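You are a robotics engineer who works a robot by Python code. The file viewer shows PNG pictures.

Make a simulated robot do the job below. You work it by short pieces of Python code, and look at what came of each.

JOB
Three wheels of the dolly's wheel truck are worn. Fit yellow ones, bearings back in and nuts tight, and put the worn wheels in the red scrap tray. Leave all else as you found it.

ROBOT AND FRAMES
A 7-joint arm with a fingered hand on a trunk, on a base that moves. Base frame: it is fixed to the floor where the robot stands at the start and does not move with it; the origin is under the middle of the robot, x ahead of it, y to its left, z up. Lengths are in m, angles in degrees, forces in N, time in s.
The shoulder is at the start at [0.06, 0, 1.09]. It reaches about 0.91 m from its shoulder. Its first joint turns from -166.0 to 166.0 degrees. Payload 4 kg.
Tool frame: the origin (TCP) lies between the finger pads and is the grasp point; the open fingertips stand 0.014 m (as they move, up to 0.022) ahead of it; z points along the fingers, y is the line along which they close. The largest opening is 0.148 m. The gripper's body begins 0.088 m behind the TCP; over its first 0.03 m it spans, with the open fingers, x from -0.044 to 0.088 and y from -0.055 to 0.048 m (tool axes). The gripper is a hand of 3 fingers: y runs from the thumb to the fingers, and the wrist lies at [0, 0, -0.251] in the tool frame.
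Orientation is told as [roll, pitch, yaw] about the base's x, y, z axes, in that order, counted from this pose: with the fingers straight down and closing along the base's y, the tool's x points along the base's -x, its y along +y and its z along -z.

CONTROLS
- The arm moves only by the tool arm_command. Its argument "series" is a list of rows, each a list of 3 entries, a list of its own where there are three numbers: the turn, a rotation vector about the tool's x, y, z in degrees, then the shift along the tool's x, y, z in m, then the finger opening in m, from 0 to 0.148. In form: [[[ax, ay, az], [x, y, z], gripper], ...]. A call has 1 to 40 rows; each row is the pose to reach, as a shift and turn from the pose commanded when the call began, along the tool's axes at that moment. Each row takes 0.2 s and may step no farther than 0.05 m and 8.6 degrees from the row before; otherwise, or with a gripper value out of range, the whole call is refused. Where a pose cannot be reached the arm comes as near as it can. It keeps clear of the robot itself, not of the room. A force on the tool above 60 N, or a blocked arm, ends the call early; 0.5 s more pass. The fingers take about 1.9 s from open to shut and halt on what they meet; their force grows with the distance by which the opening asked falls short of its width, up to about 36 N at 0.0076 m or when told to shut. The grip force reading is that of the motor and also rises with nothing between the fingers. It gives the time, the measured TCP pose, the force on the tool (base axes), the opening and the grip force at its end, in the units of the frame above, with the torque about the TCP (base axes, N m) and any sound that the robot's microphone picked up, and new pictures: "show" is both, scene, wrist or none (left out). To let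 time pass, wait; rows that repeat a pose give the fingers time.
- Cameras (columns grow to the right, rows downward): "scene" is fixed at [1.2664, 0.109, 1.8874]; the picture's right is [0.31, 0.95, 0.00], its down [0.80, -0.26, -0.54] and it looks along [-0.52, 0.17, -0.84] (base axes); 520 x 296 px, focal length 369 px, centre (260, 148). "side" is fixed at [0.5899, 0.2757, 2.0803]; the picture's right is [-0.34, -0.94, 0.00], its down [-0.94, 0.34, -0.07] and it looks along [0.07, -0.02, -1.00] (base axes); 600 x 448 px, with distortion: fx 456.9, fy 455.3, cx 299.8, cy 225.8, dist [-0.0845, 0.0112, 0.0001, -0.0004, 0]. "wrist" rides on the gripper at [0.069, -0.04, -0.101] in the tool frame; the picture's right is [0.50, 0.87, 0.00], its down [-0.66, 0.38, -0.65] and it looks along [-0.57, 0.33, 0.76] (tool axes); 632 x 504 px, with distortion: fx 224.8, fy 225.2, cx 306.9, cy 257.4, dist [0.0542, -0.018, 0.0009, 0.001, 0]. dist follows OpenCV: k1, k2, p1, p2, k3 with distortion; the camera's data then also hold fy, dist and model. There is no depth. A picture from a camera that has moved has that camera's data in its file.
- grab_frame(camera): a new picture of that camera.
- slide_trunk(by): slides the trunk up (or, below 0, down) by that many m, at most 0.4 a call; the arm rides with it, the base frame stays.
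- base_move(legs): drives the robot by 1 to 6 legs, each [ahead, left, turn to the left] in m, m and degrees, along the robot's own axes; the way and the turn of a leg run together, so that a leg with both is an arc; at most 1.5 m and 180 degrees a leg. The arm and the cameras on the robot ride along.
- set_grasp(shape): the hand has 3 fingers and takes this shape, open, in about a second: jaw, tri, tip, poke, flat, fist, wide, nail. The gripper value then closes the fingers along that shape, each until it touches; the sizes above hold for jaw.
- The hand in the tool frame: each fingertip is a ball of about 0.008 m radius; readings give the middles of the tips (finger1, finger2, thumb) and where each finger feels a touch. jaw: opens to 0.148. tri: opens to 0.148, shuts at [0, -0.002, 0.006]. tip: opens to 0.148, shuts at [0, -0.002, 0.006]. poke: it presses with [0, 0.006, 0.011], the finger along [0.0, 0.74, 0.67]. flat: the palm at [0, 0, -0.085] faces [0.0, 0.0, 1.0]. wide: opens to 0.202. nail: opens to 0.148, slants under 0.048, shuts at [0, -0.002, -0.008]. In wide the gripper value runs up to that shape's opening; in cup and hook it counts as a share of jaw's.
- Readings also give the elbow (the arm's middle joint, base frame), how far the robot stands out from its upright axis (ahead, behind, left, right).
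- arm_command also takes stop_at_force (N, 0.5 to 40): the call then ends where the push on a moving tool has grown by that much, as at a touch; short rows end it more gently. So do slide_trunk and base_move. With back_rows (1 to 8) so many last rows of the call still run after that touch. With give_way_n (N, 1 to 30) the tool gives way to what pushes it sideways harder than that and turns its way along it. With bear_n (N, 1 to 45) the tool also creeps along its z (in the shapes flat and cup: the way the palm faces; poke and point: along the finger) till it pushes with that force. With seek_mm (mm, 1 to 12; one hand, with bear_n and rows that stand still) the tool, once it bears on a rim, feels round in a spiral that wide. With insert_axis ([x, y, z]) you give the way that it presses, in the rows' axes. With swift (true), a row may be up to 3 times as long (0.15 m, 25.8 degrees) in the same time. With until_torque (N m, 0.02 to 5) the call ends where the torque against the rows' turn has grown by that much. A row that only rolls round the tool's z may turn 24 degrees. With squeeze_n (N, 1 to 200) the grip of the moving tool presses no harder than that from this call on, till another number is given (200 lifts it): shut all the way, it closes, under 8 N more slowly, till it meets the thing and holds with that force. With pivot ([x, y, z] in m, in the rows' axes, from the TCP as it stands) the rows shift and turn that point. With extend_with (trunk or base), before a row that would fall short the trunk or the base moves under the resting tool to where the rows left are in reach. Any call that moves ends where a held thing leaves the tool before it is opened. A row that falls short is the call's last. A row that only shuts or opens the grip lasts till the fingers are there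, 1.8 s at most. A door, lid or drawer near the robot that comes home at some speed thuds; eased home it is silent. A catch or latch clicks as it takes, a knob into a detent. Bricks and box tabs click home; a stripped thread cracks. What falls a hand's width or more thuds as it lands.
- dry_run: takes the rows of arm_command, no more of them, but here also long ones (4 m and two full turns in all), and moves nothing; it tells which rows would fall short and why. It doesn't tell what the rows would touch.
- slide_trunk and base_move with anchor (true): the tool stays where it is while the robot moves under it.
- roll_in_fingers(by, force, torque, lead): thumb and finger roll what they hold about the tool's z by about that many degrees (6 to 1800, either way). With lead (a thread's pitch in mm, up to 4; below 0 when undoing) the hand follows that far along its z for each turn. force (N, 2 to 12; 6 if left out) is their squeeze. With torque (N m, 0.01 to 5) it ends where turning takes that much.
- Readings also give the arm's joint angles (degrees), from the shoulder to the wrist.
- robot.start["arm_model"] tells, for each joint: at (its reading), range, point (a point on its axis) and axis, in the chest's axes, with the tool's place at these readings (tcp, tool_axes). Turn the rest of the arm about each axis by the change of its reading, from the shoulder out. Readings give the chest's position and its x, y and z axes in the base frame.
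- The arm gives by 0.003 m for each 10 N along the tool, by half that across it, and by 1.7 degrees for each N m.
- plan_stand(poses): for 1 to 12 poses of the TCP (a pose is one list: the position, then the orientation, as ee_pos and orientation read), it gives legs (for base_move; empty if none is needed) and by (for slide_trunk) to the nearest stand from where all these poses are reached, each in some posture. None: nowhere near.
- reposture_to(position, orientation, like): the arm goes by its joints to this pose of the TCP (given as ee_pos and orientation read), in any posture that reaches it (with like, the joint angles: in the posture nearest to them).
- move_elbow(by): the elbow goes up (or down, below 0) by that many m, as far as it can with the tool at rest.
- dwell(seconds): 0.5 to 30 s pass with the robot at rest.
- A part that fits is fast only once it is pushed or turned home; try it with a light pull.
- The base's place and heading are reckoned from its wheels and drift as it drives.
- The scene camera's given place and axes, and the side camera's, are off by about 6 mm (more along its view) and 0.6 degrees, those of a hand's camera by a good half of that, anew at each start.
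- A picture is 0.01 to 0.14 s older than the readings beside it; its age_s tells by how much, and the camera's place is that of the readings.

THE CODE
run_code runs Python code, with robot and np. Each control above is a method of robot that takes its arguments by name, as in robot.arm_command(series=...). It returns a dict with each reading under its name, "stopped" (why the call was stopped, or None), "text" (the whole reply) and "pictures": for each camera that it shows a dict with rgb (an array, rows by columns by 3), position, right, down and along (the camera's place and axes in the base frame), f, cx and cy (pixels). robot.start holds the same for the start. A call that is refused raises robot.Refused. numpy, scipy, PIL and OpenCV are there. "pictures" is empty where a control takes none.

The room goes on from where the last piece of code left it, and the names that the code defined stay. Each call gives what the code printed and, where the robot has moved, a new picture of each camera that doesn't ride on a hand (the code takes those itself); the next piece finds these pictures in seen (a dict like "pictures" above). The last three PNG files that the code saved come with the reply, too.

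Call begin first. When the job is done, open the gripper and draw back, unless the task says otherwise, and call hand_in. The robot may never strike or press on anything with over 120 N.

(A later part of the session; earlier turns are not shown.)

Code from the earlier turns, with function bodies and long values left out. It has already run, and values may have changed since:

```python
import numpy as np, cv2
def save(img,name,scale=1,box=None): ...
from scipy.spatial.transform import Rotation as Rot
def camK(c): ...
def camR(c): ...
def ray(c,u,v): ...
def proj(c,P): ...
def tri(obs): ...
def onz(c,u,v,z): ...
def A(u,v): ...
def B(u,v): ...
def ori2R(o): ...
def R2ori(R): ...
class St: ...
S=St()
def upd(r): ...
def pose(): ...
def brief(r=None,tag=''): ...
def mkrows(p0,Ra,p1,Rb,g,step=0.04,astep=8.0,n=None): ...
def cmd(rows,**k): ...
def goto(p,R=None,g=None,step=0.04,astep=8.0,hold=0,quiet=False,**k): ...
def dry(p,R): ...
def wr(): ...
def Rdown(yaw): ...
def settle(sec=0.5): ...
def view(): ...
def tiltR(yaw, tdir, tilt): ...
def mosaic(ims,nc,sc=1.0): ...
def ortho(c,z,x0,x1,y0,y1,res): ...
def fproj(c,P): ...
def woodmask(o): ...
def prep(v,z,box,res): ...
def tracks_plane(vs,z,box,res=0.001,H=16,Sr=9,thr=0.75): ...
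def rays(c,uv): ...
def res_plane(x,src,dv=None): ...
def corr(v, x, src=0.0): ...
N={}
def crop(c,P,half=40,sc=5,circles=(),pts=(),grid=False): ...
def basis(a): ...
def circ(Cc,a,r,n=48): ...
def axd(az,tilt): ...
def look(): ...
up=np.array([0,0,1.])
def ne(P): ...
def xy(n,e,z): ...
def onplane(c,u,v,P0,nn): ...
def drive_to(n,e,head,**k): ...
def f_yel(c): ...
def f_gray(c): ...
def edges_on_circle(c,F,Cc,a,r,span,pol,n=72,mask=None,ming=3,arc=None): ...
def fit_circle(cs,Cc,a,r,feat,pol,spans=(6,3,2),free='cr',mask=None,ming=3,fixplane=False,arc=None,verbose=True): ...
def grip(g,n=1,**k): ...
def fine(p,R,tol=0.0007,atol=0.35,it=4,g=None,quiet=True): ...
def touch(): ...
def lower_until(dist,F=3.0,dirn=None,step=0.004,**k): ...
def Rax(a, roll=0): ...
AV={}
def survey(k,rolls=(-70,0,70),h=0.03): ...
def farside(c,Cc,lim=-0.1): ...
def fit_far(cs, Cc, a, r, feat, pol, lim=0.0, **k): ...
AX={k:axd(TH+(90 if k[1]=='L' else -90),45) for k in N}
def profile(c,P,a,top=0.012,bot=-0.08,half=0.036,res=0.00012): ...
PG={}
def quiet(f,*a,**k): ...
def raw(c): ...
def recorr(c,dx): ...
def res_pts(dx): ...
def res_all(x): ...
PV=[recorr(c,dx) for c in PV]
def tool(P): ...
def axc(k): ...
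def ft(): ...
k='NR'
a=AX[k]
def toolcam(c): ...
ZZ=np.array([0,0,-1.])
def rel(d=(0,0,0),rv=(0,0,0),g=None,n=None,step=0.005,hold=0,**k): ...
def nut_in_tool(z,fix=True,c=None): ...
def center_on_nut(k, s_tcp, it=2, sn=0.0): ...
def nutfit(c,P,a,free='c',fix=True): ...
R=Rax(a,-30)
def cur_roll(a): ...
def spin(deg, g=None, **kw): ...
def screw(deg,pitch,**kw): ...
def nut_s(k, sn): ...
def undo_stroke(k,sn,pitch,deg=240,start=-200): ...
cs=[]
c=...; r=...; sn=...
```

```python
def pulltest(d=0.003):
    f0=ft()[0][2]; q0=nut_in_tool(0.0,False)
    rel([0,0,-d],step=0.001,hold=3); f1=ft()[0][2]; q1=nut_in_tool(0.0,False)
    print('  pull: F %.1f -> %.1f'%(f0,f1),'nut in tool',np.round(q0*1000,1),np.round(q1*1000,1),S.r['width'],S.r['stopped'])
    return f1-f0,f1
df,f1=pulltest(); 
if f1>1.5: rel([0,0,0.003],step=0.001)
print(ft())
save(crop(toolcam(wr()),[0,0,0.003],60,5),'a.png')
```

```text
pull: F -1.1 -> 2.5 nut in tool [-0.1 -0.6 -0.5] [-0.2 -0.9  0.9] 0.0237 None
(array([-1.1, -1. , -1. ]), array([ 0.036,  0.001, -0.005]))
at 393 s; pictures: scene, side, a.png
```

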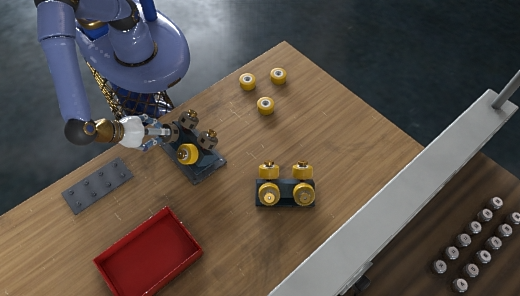

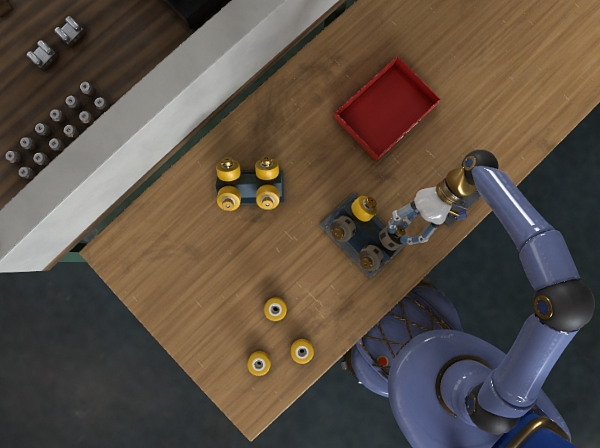

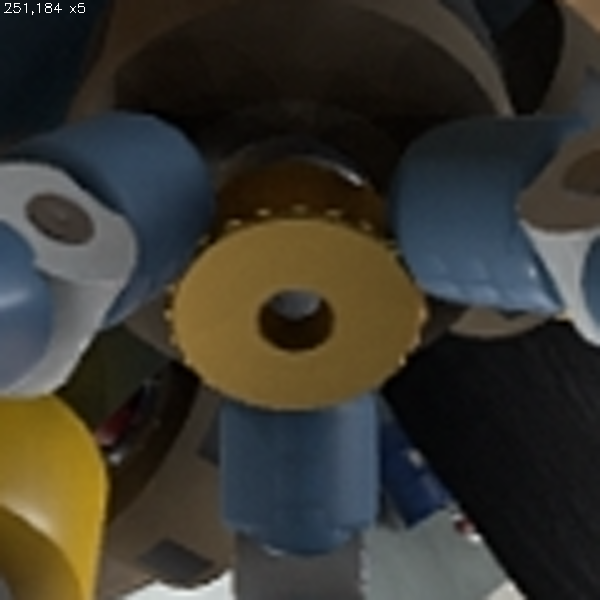

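```python
sn=0.0034;cs=[];turned=860
for i in range(6):
    c,r=undo_stroke(k,sn,0.00125); sn+=0.00125*240/360; turned+=240
    if r['stopped']: break
    df,f1=pulltest(); cs.append(crop(toolcam(wr()),[0,0,0.003],60,5))
    if df<1.5 and f1<1.5: print('free?',turned); break
    rel([0,0,0.003],step=0.001)
save(mosaic(cs,3),'a.png'); print(sn,turned)
```

```text
nut out by 4.16 / 3.02 mm [23.9, 42.5, -24.5, 88.0, 45.9, 92.4, 79.4]
  grip (array([ 0.1, -1.4,  0.6]), array([-0.016,  0.003, -0.018])) end (array([ 0.4,  0.1, -0.3]), array([0.009, 0.004, 0.003])) 0.0246 None [[0.0121, 0.0071, 0.0047], [-0.0137, 0.0077, 0.0057], [-0.0003, -0.0144, 0.0064]] (array([-0.4,  0.7,  4.5]), 0.16)
  pull: F -0.3 -> 5.9 nut in tool [ 0.1 -0.3  0.2] [-0.1 -0.3  1.5] 0.0247 None
nut out by 5.14 / 3.11 mm [23.8, 42.4, -24.8, 88.0, 45.8, 92.5, 78.9]
  grip (array([-0.8,  0.4,  0.3]), array([-0.024,  0.016,  0.008])) end (array([ 1.8,  0.7, -0.2]), array([ 0.011, -0.001,  0.04 ])) 0.0241 None [[0.0134, 0.0073, 0.0069], [-0.0121, 0.0071, 0.0062], [0.0007, -0.0139, 0.0059]] (array([0.2, 1.5, 6.8]), 0.22)
  pull: F -0.2 -> 5.6 nut in tool [ 0.6 -0.4  0.8] [ 1.  -0.7  1.3] 0.0241 None
nut out by 5.45 / 4.78 mm [23.2, 42.6, -25.3, 87.6, 46.0, 92.8, 79.5]
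  grip (array([-0.7, -1. ,  0.3]), array([-0.011, -0.026, -0.017])) end (array([ 1.9, -2.4, -0.2]), array([ 0.022, -0.006, -0.024])) 0.0227 None [[0.0116, 0.0078, 0.0061], [-0.0134, 0.0083, 0.0065], [-0.0003, -0.0145, 0.006]] (array([1.1, 1.6, 9.1]), 0.15)
  pull: F -0.2 -> 0.8 nut in tool [ 0.1 -0.1  0.5] [0.2 0.6 0.5] 0.0224 None
free? 1580
0.0059 1580
at 445 s; pictures: scene, side, a.png
```

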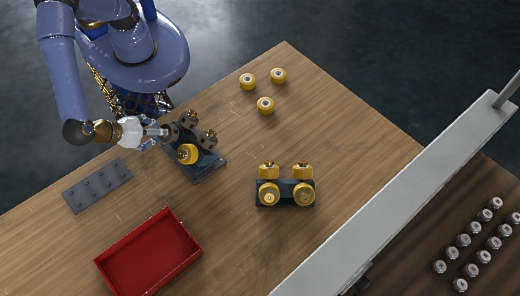

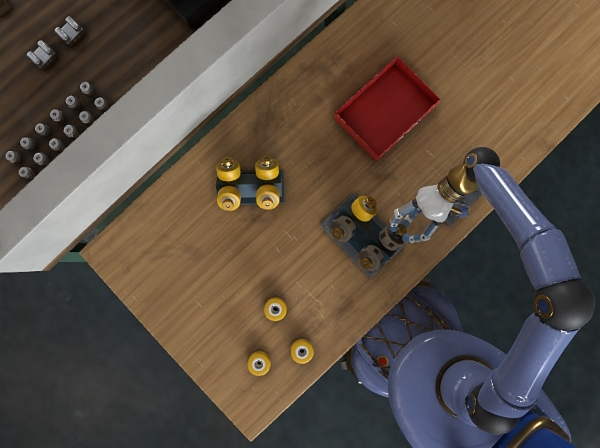

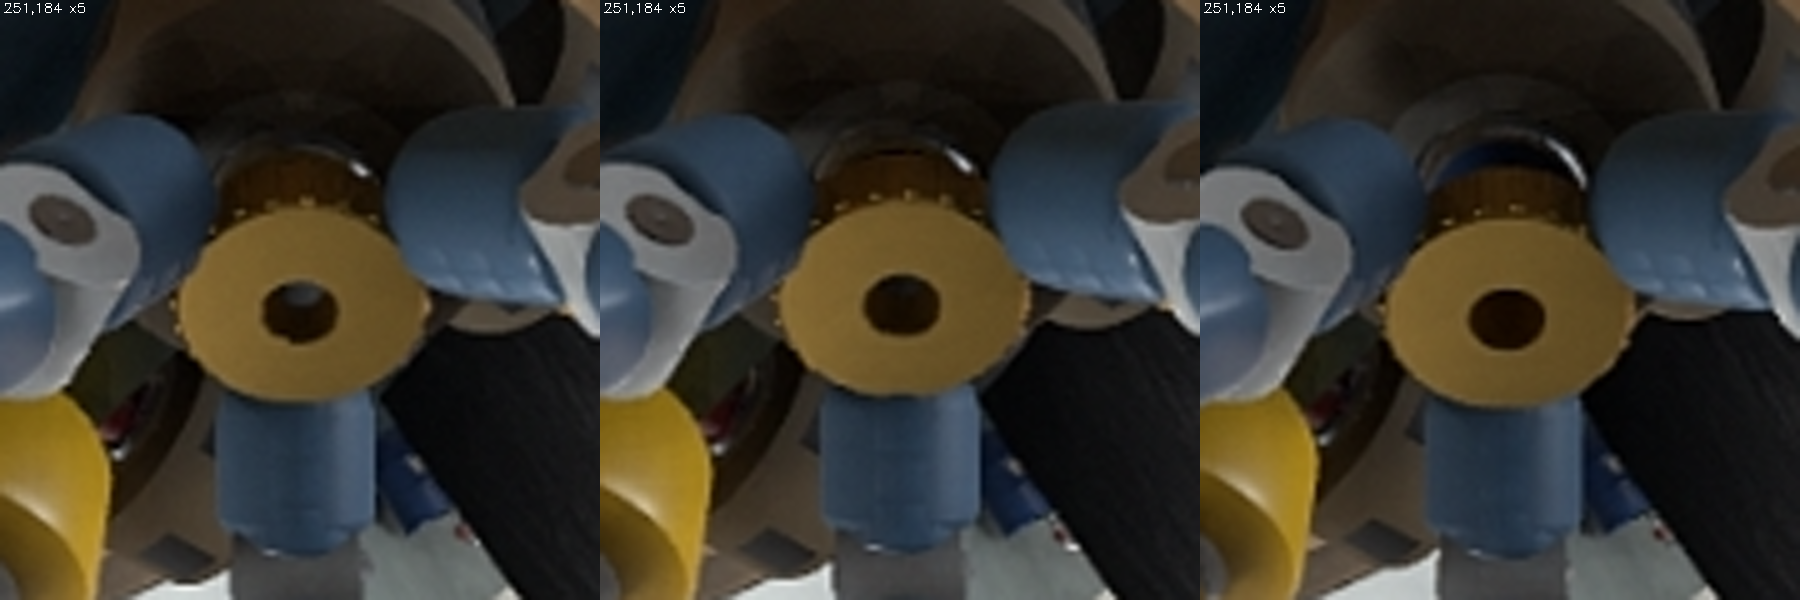

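```python
for i in range(4):
    r=rel([0,0,-0.003],step=0.001,hold=2); print(ft(),r['width'],r['stopped'],axc(k))
    if ft()[0][2]>3: break
c1=look()
if ft()[0][2]<3:
    rel([0,0,-0.025],step=0.006); c2=look()
save(mosaic([crop(c,N[k],70,5) for c in(c1,c2)],2),'a.png'); print(nut_in_tool(0.0,False),touch())
```

```text
(array([ 0.6, -0.8,  0.2]), array([ 0.007,  0.002, -0.027])) 0.0227 None (array([ 1.4,  0.1, 13.4]), 0.33)
(array([0.7, 0. , 0.3]), array([-0.013,  0.041,  0.015])) 0.0227 None (array([-0.8,  1.8, 16. ]), 0.33)
(array([ 0. , -0.4,  0.3]), array([ 0.017,  0.031, -0.029])) 0.0227 None (array([ 0.7,  0.8, 19.9]), 0.33)
(array([-0.1, -0.3,  0.3]), array([-0.012, -0.005,  0.011])) 0.0228 None (array([ 1.9,  1.1, 23.7]), 0.33)
[-0.0007  0.001   0.0006] {'fingertips': [[0.0165, 0.0109, 0.0055], [-0.0183, 0.0109, 0.0066], [0.0004, -0.019, 0.006]], 'touch': [[0.0111, 0.0083, 0.0049], [-0.0127, 0.0086, 0.0066], [0.0, -0.013, 0.0057]]}
at 452 s; pictures: scene, side, a.png
```

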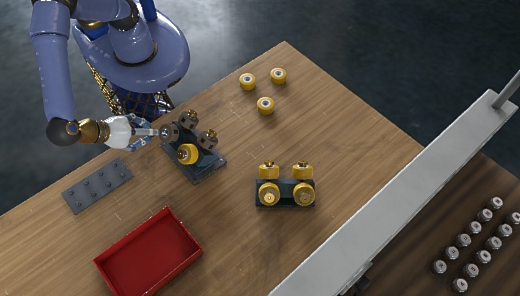

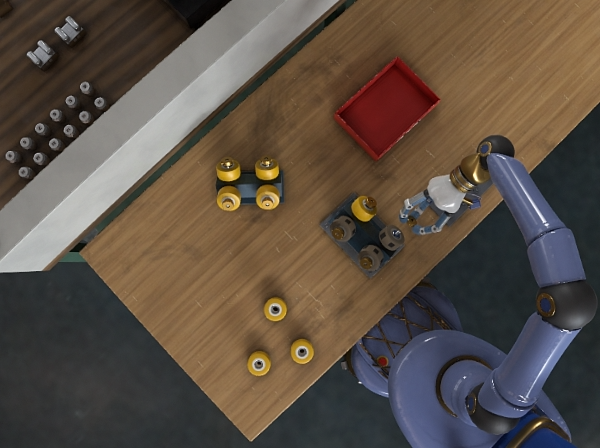

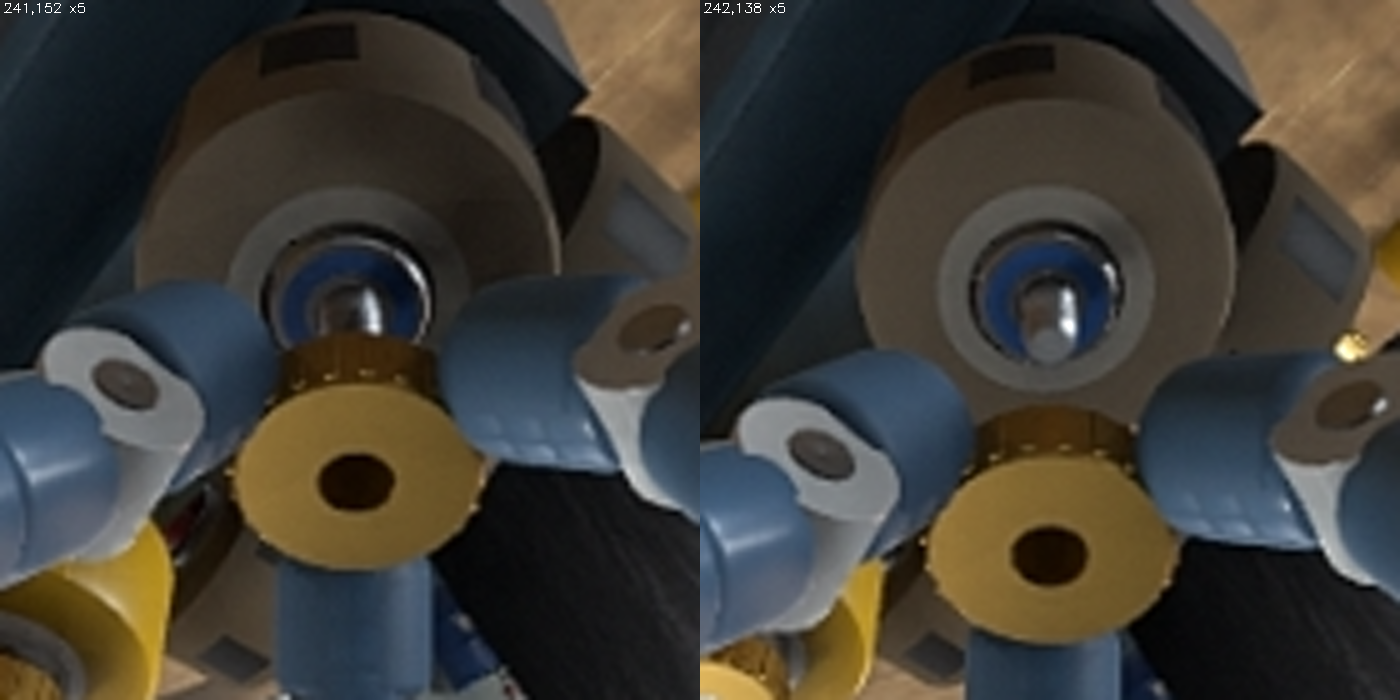

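```python
Rp=Rax(up,0)
goto(N[k]+a*0.08,Rax(a,0),quiet=True)
goto(PG['B1']+[0,0,0.10],Rp,quiet=True)
q=nut_in_tool(0.0,False);print(q)
goto(PG['B1']+[0,0,0.038]-Rp@np.r_[q[:2],0],Rp,step=0.02,quiet=True);settle()
c=look();print(tool(PG['B1']),nut_in_tool(0.0,False,c))
def pegcrop(c,P,half=25,sc=14): return crop(c,P,half,sc,[(P,up,0.003),(P-[0,0,0.005],up,0.007,(255,0,0))])
save(mosaic([crop(c,PG['B1'],70,5),pegcrop(c,PG['B1'])],2),'a.png')
```

```text
[-0.0028  0.0022  0.0037]
[-0.0052  0.0029  0.0393] [-0.0029  0.0023  0.004 ]
at 457 s; pictures: scene, side, a.png
```

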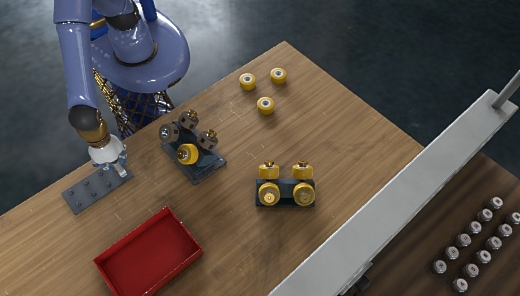

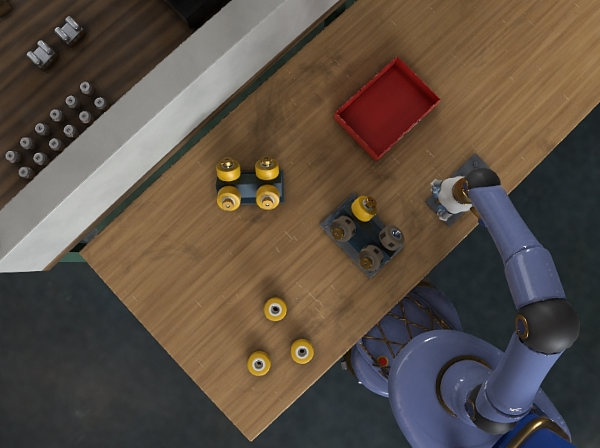

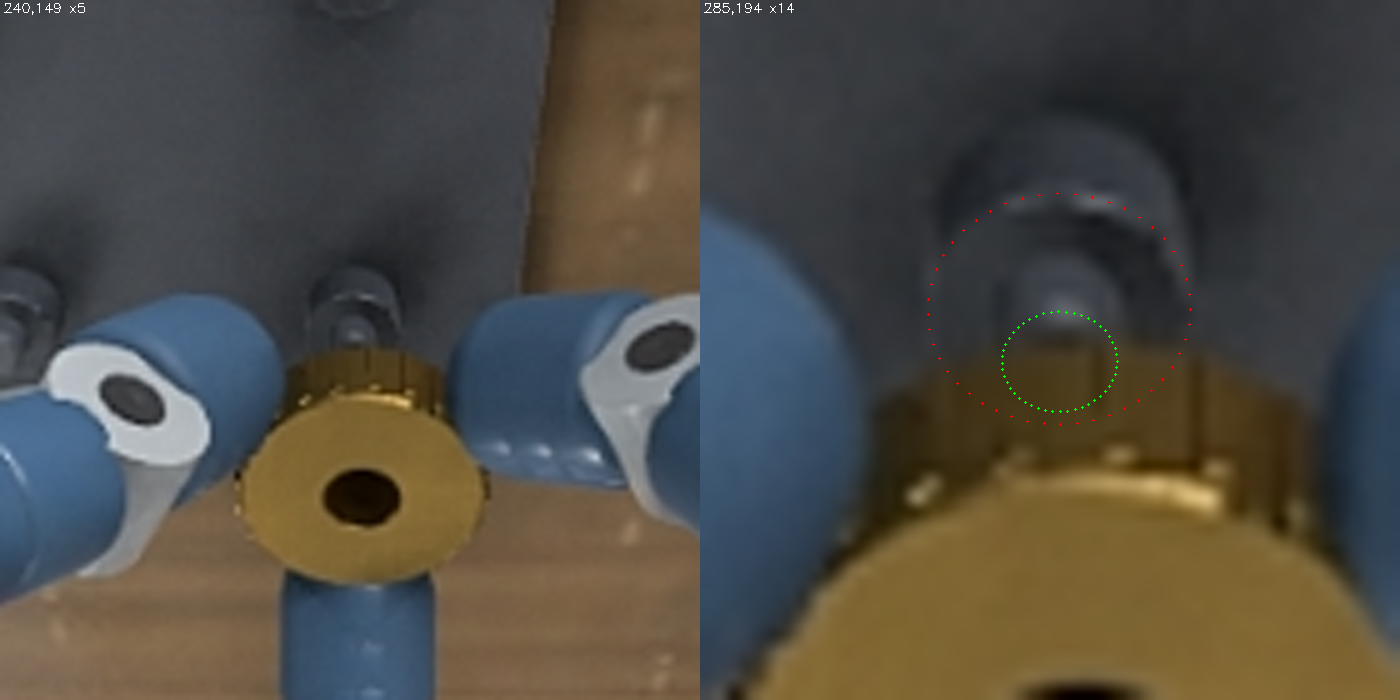

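```python
def hole_in_tool(ztop,c=None,xy0=(0,0)):
    c=toolcam(c or wr())
    Cc,_,r=quiet(fit_circle,[c],[xy0[0],xy0[1],ztop],ZZ,0.0044,f_gray,1,spans=(4,2,1.5),free='cr',fixplane=True,ming=2)
    return Cc,r
h,rr=hole_in_tool(-0.001,c);print(h,rr)
print([hole_in_tool(-0.001,cc) for cc in(c1,c2)])
t=tool(PG['B1']); rel([t[0]-h[0],t[1]-h[1],0.018],step=0.006); settle()
c=look(); t=tool(PG['B1']); print(t,h)
r=rel([0,0,0.022],step=0.002,stop_at_force=2.0); settle(); brief(); print(ft())
c2=look(); print(hole_in_tool(-0.001,c2))
save(mosaic([crop(cc,PG['B1'],70,5) for cc in(c,c2)],2),'a.png')
```

```text
[ 0.0001  0.0004 -0.001 ] 0.00437646336445419
[(array([ 0.0001,  0.0003, -0.001 ]), np.float64(0.004404862557296726)), (array([-0.0004,  0.0004, -0.001 ]), np.float64(0.004475689512422748))]
[-0.0007 -0.0001  0.0209] [ 0.0001  0.0004 -0.001 ]
 t 461.3 p [0.5863, -0.158, 0.8843] o [-0.1, -0.2, -8.6] F [-0.8, -0.5, -0.7] M [-0.02, 0.0, 0.0] w 0.0229 gf 8.4 stop: None
    {'mean force': [-0.08, 0.31, -0.15], 'touch': [[0.0119, 0.0087, 0.0051], [-0.0124, 0.0091, 0.0064], [0.0004, -0.0127, 0.0064]]}
(array([0.1, 0.3, 0.1]), array([ 0.02 , -0.003, -0.   ]))
(array([-0.0001,  0.0004, -0.001 ]), np.float64(0.004399031541380751))
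at 462 s; pictures: scene, side, a.png
```

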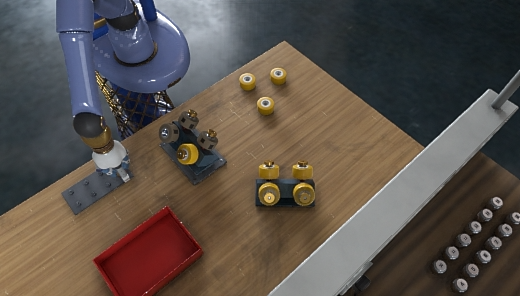

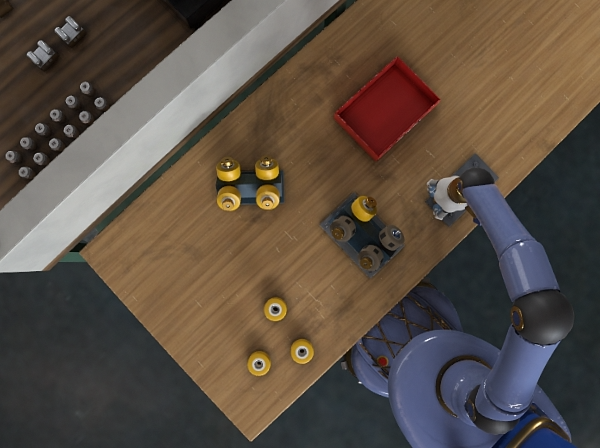

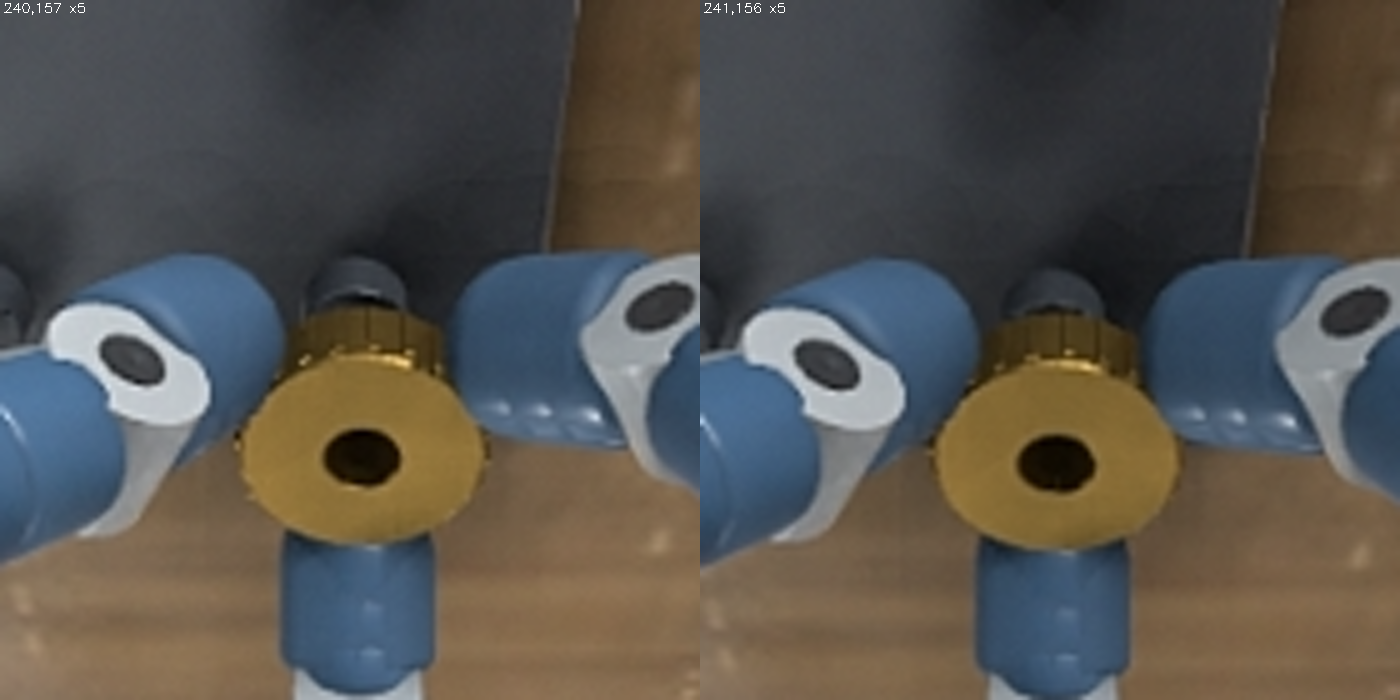

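```python
def creep(dist,F=1.5,step=0.001,Fside=4,verbose=True,d=(0,0,1.)):
    n=int(round(dist/step));out=[];d=np.array(d,float);hit=False
    f0=ft()[0] if 'mean force' in S.r else np.zeros(3)
    for i in range(n):
        r=rel(d*step,n=1,hold=3); f=ft()[0]; out.append((round(pose()[0][2],4),*f.tolist()))
        if r['stopped']: print(r['stopped']);hit=True;break
        if -(f@d)>F or np.linalg.norm(f-d*(f@d))>Fside: hit=True;break
    if verbose: print('creep',i+1,'steps, hit',hit,[tuple(float(x) for x in o) for o in out[-6:]])
    return hit,(i+1)*step
creep(0.014,1.5); brief()
c2=look(); print(hole_in_tool(-0.001,c2),tool(PG['B1']))
save(crop(c2,PG['B1'],70,5),'a.png')
```

```text
creep 1 steps, hit True [(0.8839, -0.1, 0.1, -2.8)]
 t 462.8 p [0.5864, -0.158, 0.8839] o [-0.1, -0.2, -8.6] F [0.0, -0.3, 2.9] M [-0.05, -0.03, -0.01] w 0.0228 gf 8.3 stop: None
    {'mean force': [0.14, 0.04, 2.78], 'touch': [[0.0115, 0.0095, 0.0044], [-0.0139, 0.0091, 0.0063], [-0.0005, -0.0136, 0.0054]], "joints allow a turn about the tool's z of": [310.0, -120.0]}
(array([-0.0003,  0.0007, -0.001 ]), np.float64(0.004425133734217315)) [ 0.0023 -0.0008  0.0182]
at 463 s; pictures: scene, side, a.png
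```

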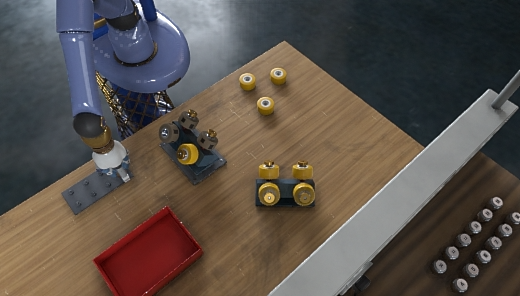

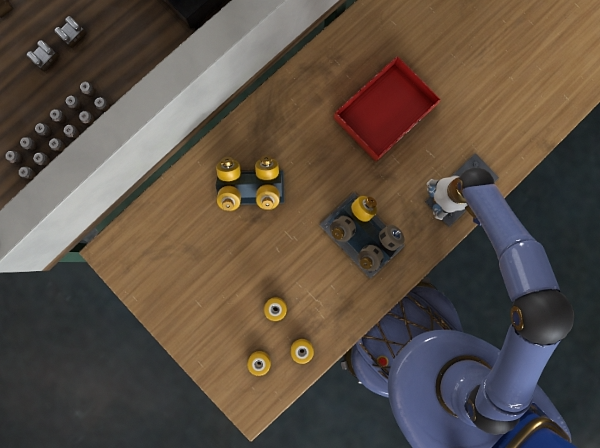

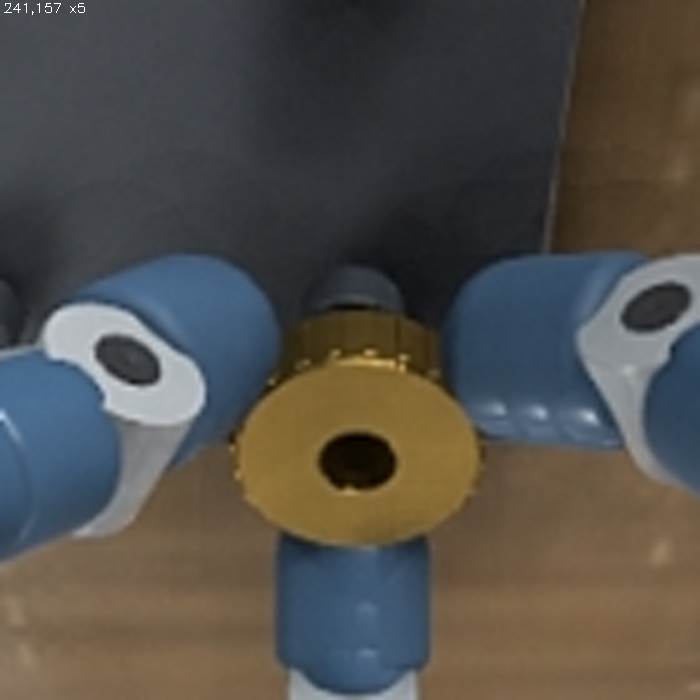

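```python
rel([0,0,-0.002]);settle()
c3=look();p,Rr=pose()
nb=lambda z:p+Rr@np.array([-0.0003,0.0007,z])
ims=[crop(c3,PG['B1'],35,10,[(nb(-0.001),up,0.0044),(nb(0.0003),up,0.015),(nb(0.009),up,0.015,(255,0,0)),(PG['B1']-[0,0,0.013],up,0.007,(0,255,255))])]
# far, low views of the pegs taken earlier
for cc,kk_ in((AV['NL'][0],'B1'),(PV[4],'A1'),(PV[2],'A3')):
    ims.append(cv2.resize(profile(cc,PG[kk_],up,0.015,-0.025,0.02,0.00008),(700,700)))
save(mosaic(ims,2),'a.png'); print(tool(PG['B1']))
```

```text
[ 0.002  -0.0011  0.0187]
at 465 s; pictures: scene, side, a.png
```

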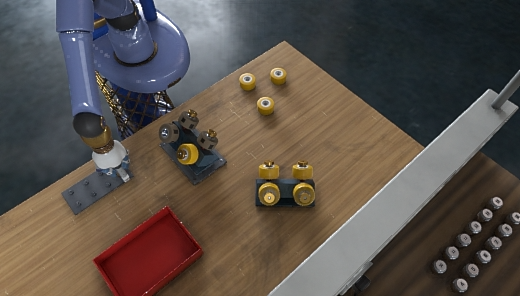

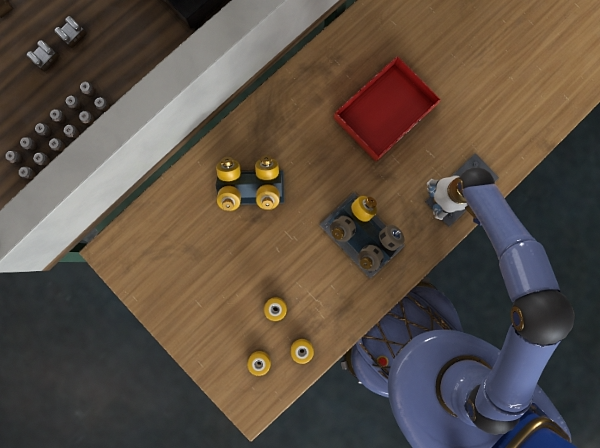

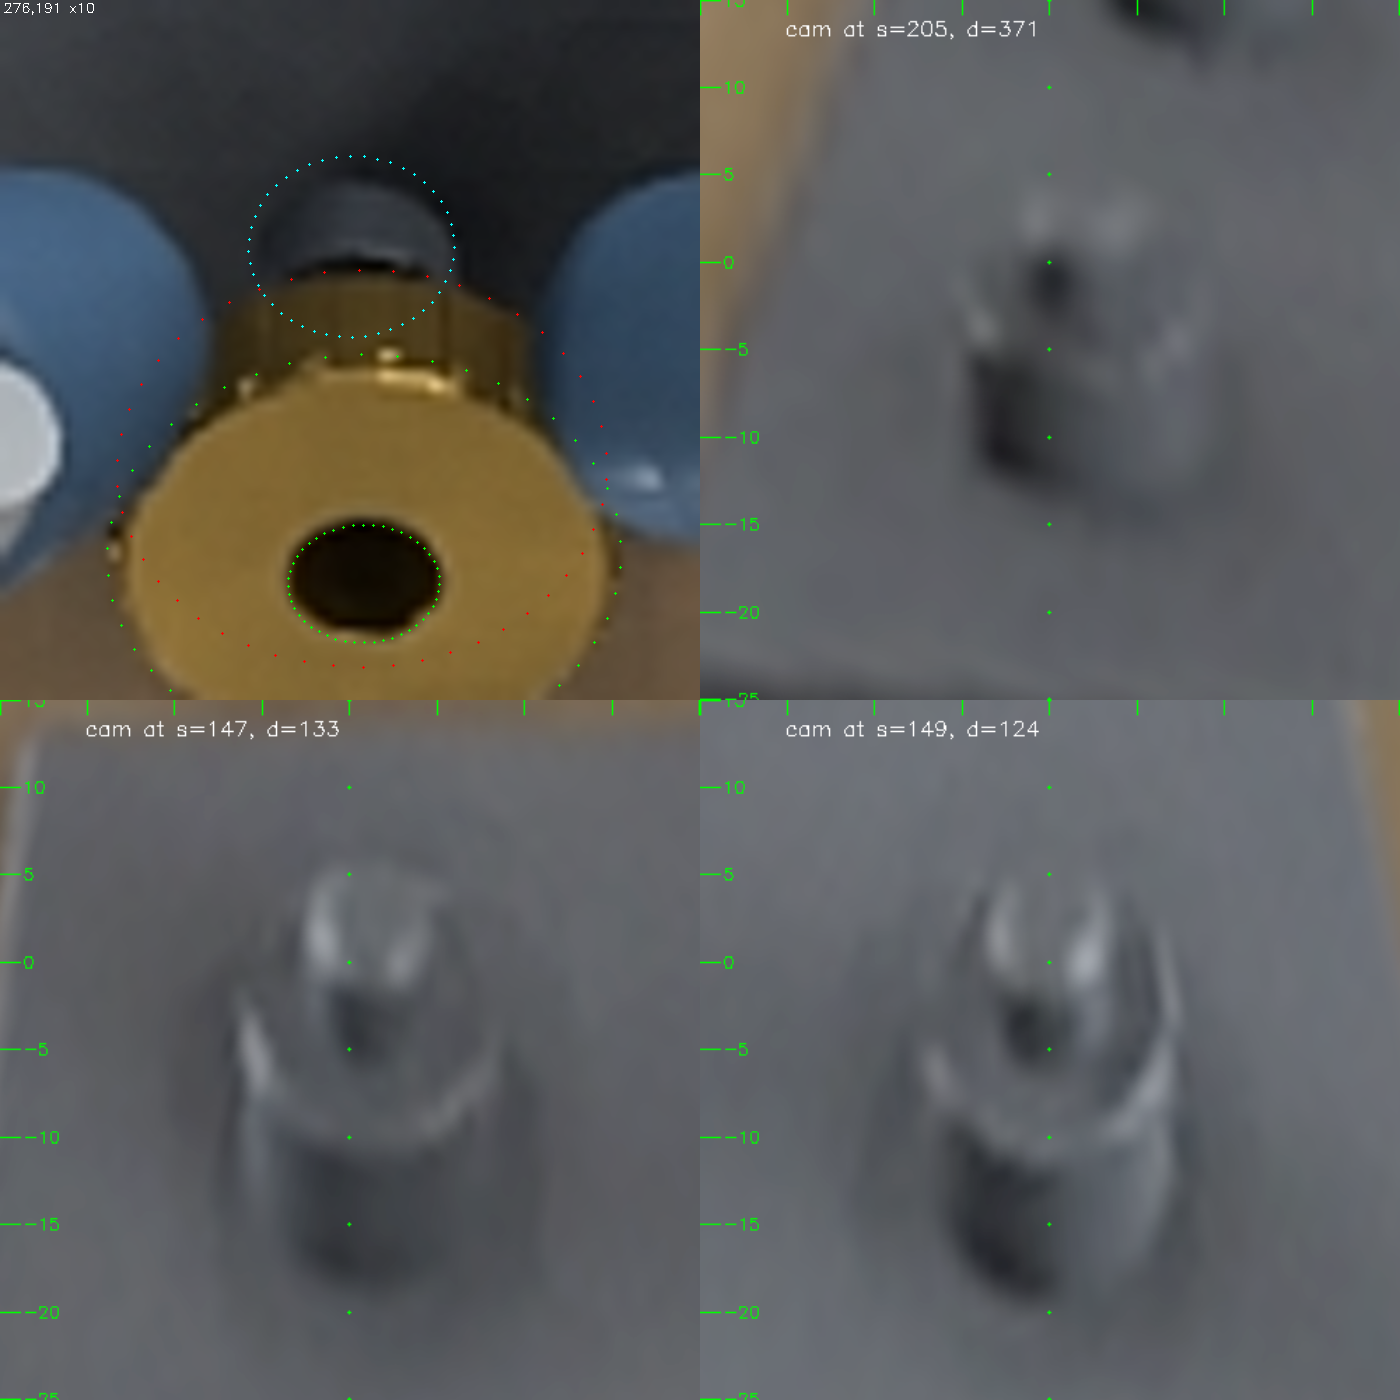

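```python
rel([0.0022,-0.0015,0]);settle();print(tool(PG['B1']))
hit,d=creep(0.012,1.5); print(tool(PG['B1']),ft())
c2=look(); print(hole_in_tool(-0.001,c2))
save(crop(c2,PG['B1'],45,8),'a.png')
```

```text
[-0.0015  0.0003  0.0187]
creep 7 steps, hit True [(0.8835, 0.0, 0.1, 0.7), (0.8814, 0.0, -0.4, -0.4), (0.8803, -0.4, -0.9, 0.4), (0.8806, 0.2, -0.3, 0.5), (0.8793, 0.3, 0.2, 0.2), (0.8786, -0.2, 0.8, -1.6)]
[-0.0002  0.0021  0.0129] (array([-0.2,  0.8, -1.6]), array([-0.013, -0.018,  0.   ]))
(array([-0.    ,  0.0011, -0.001 ]), np.float64(0.004473879359822563))
at 473 s; pictures: scene, side, a.png
```

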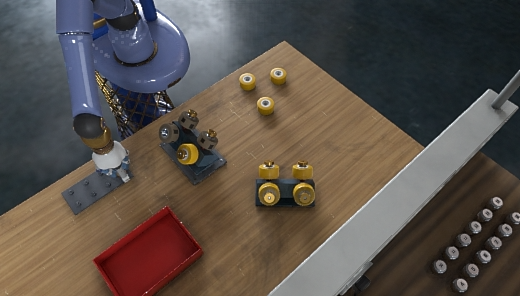

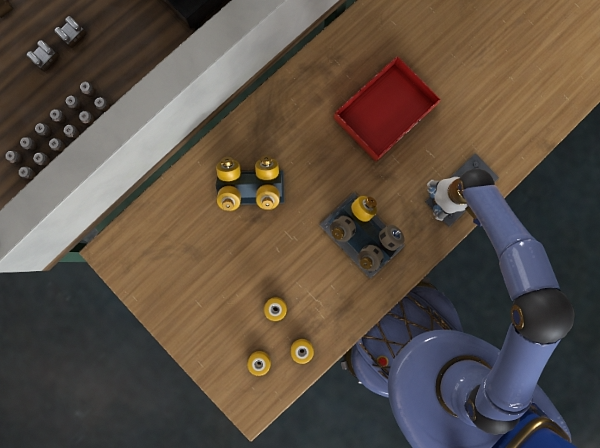

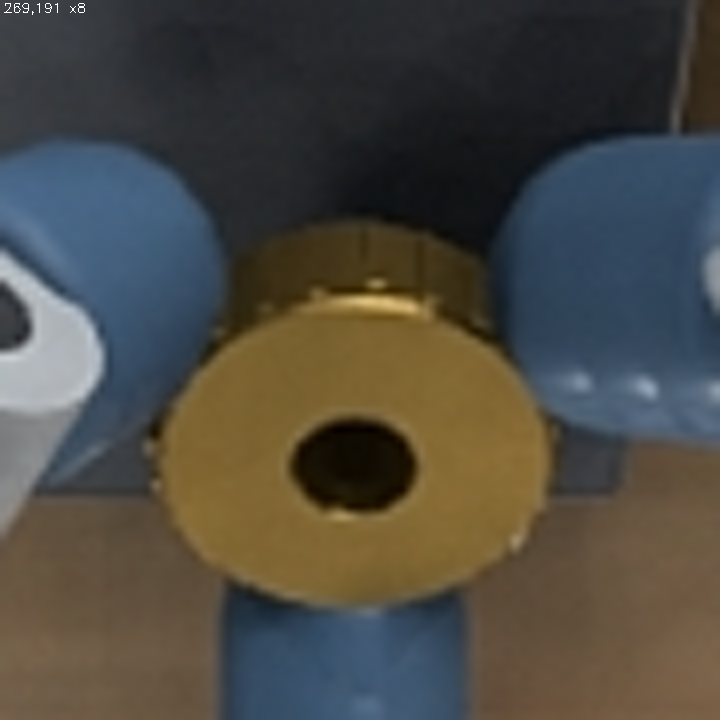

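```python
rel([0,0,-0.0007],hold=3);print(ft())
rel([0.002,0,0],hold=3);print(ft()); rel([-0.004,0,0],hold=3);print(ft()); rel([0.002,0,0],hold=3);print(ft())
zseat=pose()[0][2]
grip(0.045); rel([0,0,-0.02],step=0.007)
PW=[]
for ro in(0,-90,-170):
    goto(PG['B1']+[0,0,0.035],Rax(up,ro),quiet=True); PW.append(look())
goto(PG['B1']+[0,0,0.035],Rax(up,-85),quiet=True);goto(PG['B1']+[0,0,0.035],Rax(up,0),quiet=True)
goto(PG['B1']+[0,0,0.035],Rax(up,60),quiet=True); PW.append(look())
Hc,_,rr=fit_circle(PW,PG['B1']+[0,0,0.0125],up,0.0044,f_gray,1,spans=(5,3,2)); print(Hc-PG['B1'],zseat)
save(mosaic([crop(c,Hc,45,5,[(Hc,up,rr)]) for c in PW],4),'a.png')
```

```text
(array([ 0.3,  0.2, -1.8]), array([-0.002, -0.01 , -0.01 ]))
(array([-1.8, -0.5, -0.7]), array([-0.016, -0.038,  0.   ]))
(array([ 1.6, -0.2, -1.5]), array([0.027, 0.047, 0.04 ]))
(array([-0.3,  0. , -0.5]), array([-0.014,  0.043, -0.   ]))
circle [ 0.5837 -0.1581  0.877 ] axis [0. 0. 1.] r 0.0044 n [72, 72, 72, 72] med px 0.34
[-0.0004  0.0004  0.0113] 0.8791
at 494 s; pictures: scene, side, a.png
```

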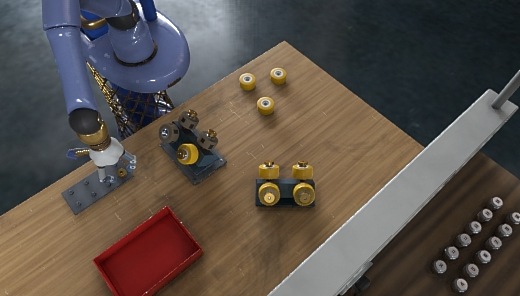

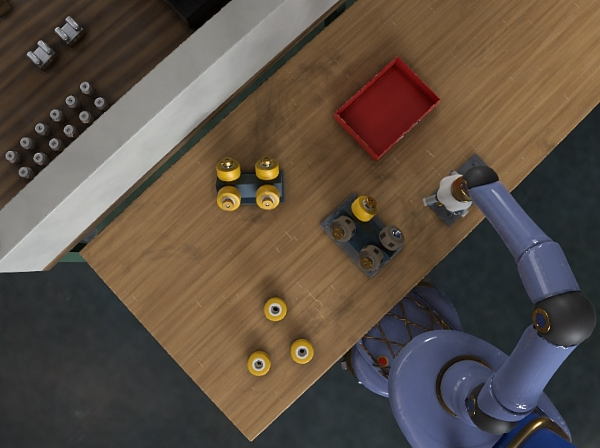

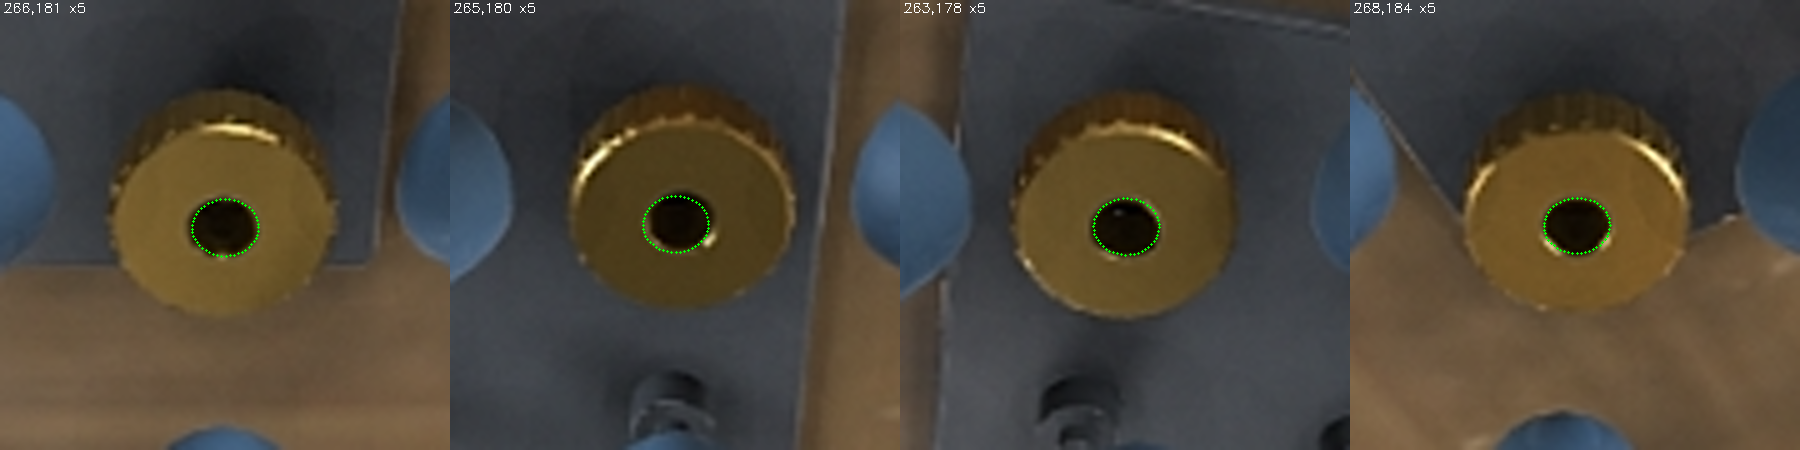

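```python
NUT={'NR':Hc.copy()}
for kk_ in PG: PG[kk_][2]=0.868
goto(PG['B1']+[0,0,0.10],Rax(up,0),quiet=True)
upd(robot.set_grasp(shape='nail')); S.g=0.148; grip(0.06)
k='NR';a=AX[k]
goto(N[k]+a*0.05,Rax(a,0),quiet=True)
BV=[]
for ro in(30,-60,-150,-200):
    goto(N[k]+a*0.010,Rax(a,ro),quiet=True); BV.append(look())
def f_blue(c):
    x=np.asarray(c['rgb'],float)+8; return 100*np.log(x[...,2]/x[...,0])
Bc,_,rb=fit_circle(BV,N[k]-a*0.013,a,0.009,f_blue,-1,spans=(4,2,1.5),ming=5); print((Bc-N[k])@a,(Bc-N[k])-a*((Bc-N[k])@a))
save(mosaic([crop(c,Bc,40,9,[(Bc,a,rb),(N[k]-0.0145*a,a,0.0171,(255,0,0))]) for c in BV],2),'a.png')
```

```text
circle [0.5461 0.0039 0.9638] axis [ 0.262  -0.6568  0.7071] r 0.0099 n [62, 62, 62, 62] med px 0.39
-0.012615412661847304 [0.0001 0.0005 0.0005]
at 512 s; pictures: scene, side, a.png
```

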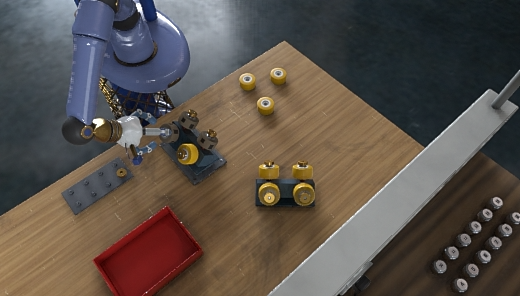

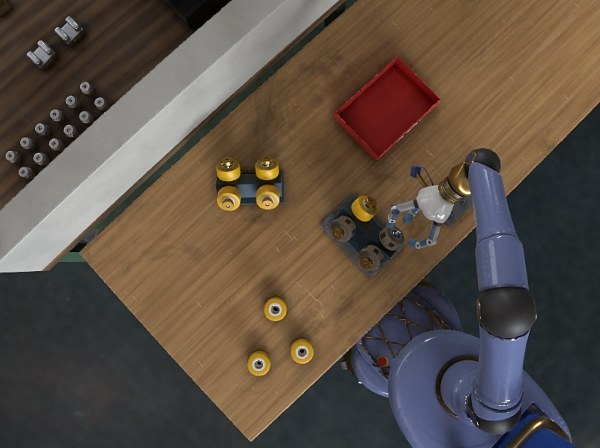

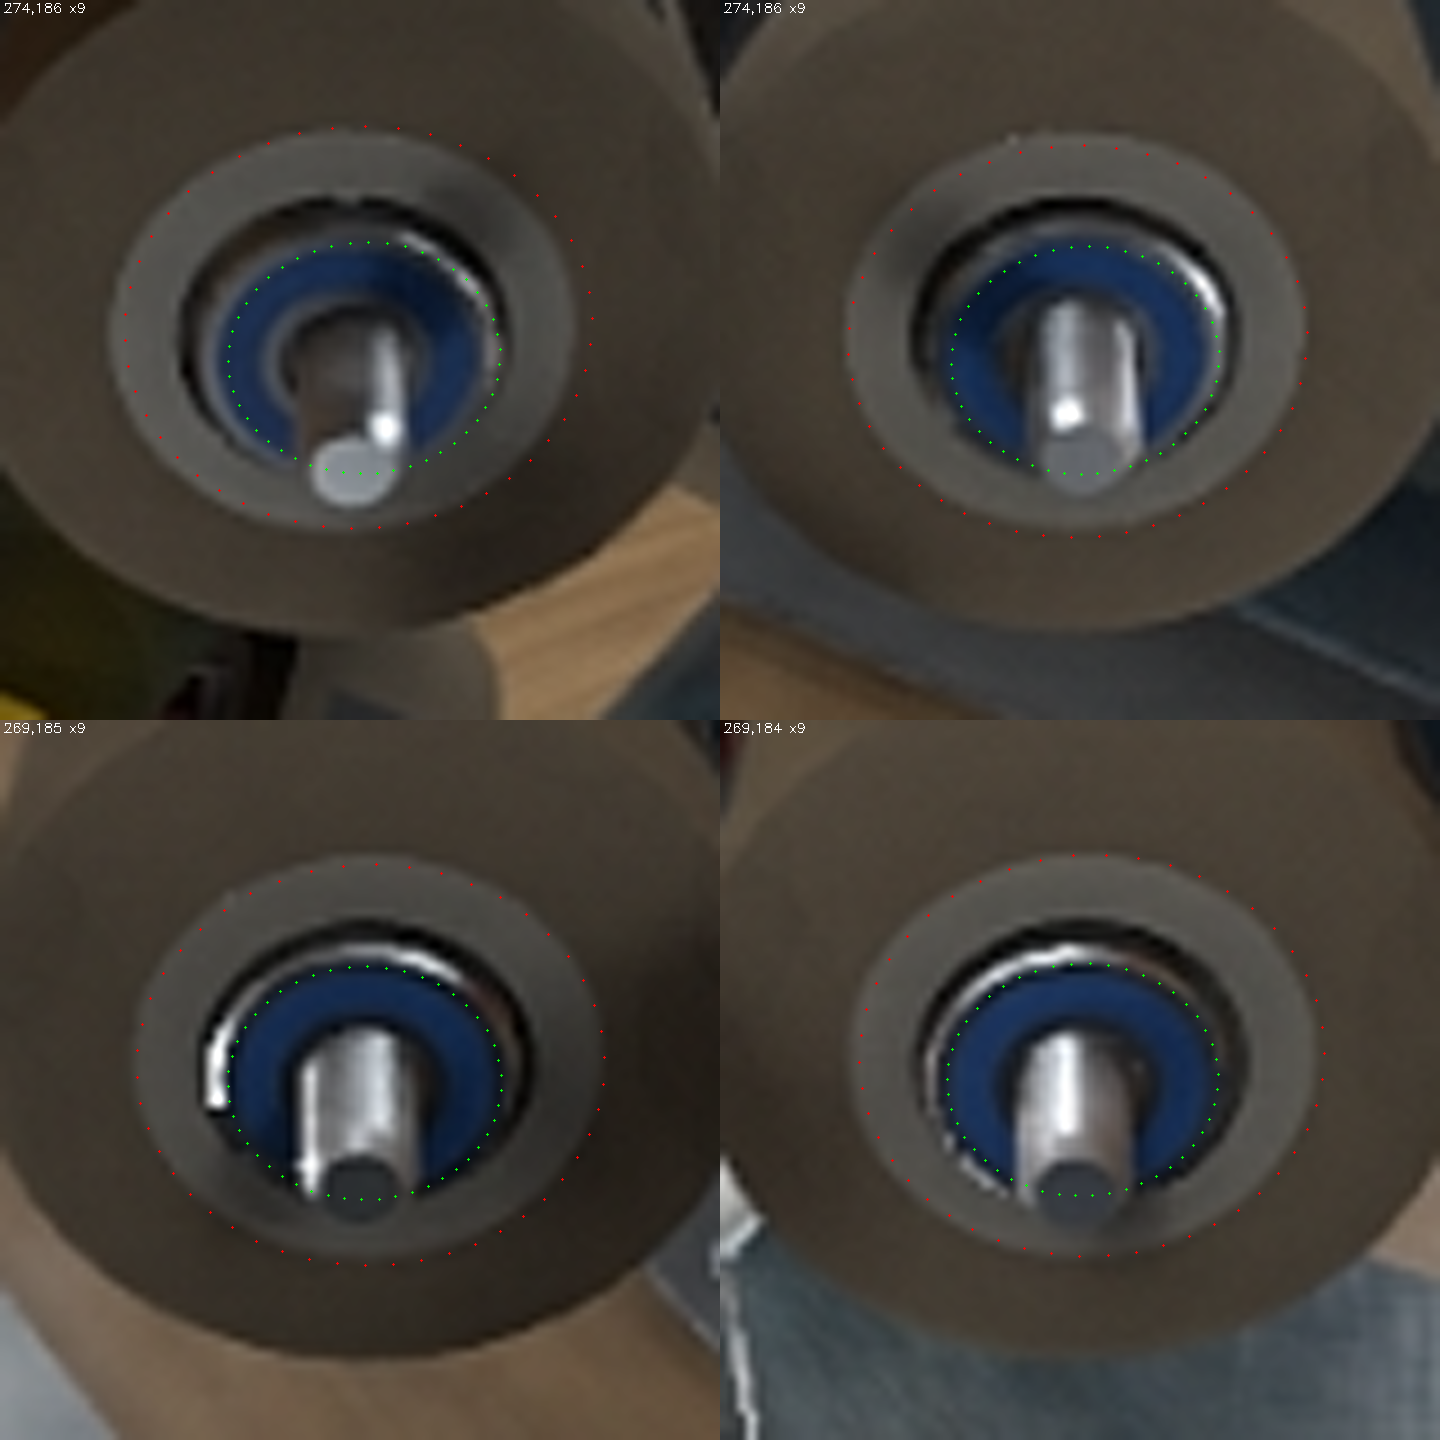

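```python
RB=0.0097
def seal_in_tool(z,c=None,fix=True,xy0=(0,0),spans=(6,3,2,1.5)):
    c=toolcam(c or wr())
    return quiet(fit_circle,[c],[xy0[0],xy0[1],z],ZZ,RB,f_blue,-1,spans=spans,free='c',fixplane=fix,ming=5)[0]
goto(N[k]+a*0.010,Rax(a,-110),quiet=True)
R=Rax(a,-30); goto(N[k]+a*0.008,R,quiet=True); grip(0.034); settle()
goto(N[k]-a*0.004,R,step=0.004,quiet=True); settle()
def center_on_seal(zfun,it=2):
    for i in range(it):
        z=zfun(); q=seal_in_tool(z); print('seal in tool',np.round(q*1000,1),np.round(seal_in_tool(z,fix=False)*1000,1))
        if np.hypot(*q[:2])<0.0004: break
        rel([q[0],q[1],0],hold=3)
center_on_seal(lambda:axc(k)[0][2]/1000+0.0126)
print(touch(),axc(k))
c1=wr()
hit,d=creep(0.016,2.0); print(axc(k),touch())
c2=wr(); print(seal_in_tool(axc(k)[0][2]/1000+0.0126,c2))
save(mosaic([crop(toolcam(c),[0,0,0],60,7) for c in(c1,c2)],2),'a.png')
```

```text
seal in tool [ 1.  -1.   7.3] [-2.3  1.1 13.4]
seal in tool [-0.6 -0.1  7.5] [-3.9  2.  13.3]
{'fingertips': [[0.0206, 0.0123, -0.0074], [-0.022, 0.0132, -0.0085], [0.0001, -0.0259, -0.0085]]} (array([ 1.3,  0.9, -4.8]), 0.17)
creep 12 steps, hit True [(0.9633, -0.0, -0.3, 0.3), (0.9616, -0.1, -0.4, 0.3), (0.9616, -0.3, 0.1, -0.0), (0.9616, -0.3, 0.0, -0.1), (0.9615, -0.1, -0.0, -0.9), (0.961, -0.1, 0.6, -2.2)]
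(array([ -1.1,  -0.2, -15.7]), 0.28) {'fingertips': [[0.0206, 0.0123, -0.0074], [-0.0219, 0.013, -0.008], [0.0001, -0.0259, -0.0085]], 'touch': [[0.0181, 0.0083, 0.0009], [-0.0185, 0.0087, 0.0], [0.0001, -0.0246, 0.0002]]}
[ 0.0014  0.0014 -0.0031]
at 534 s; pictures: scene, side, a.png
```

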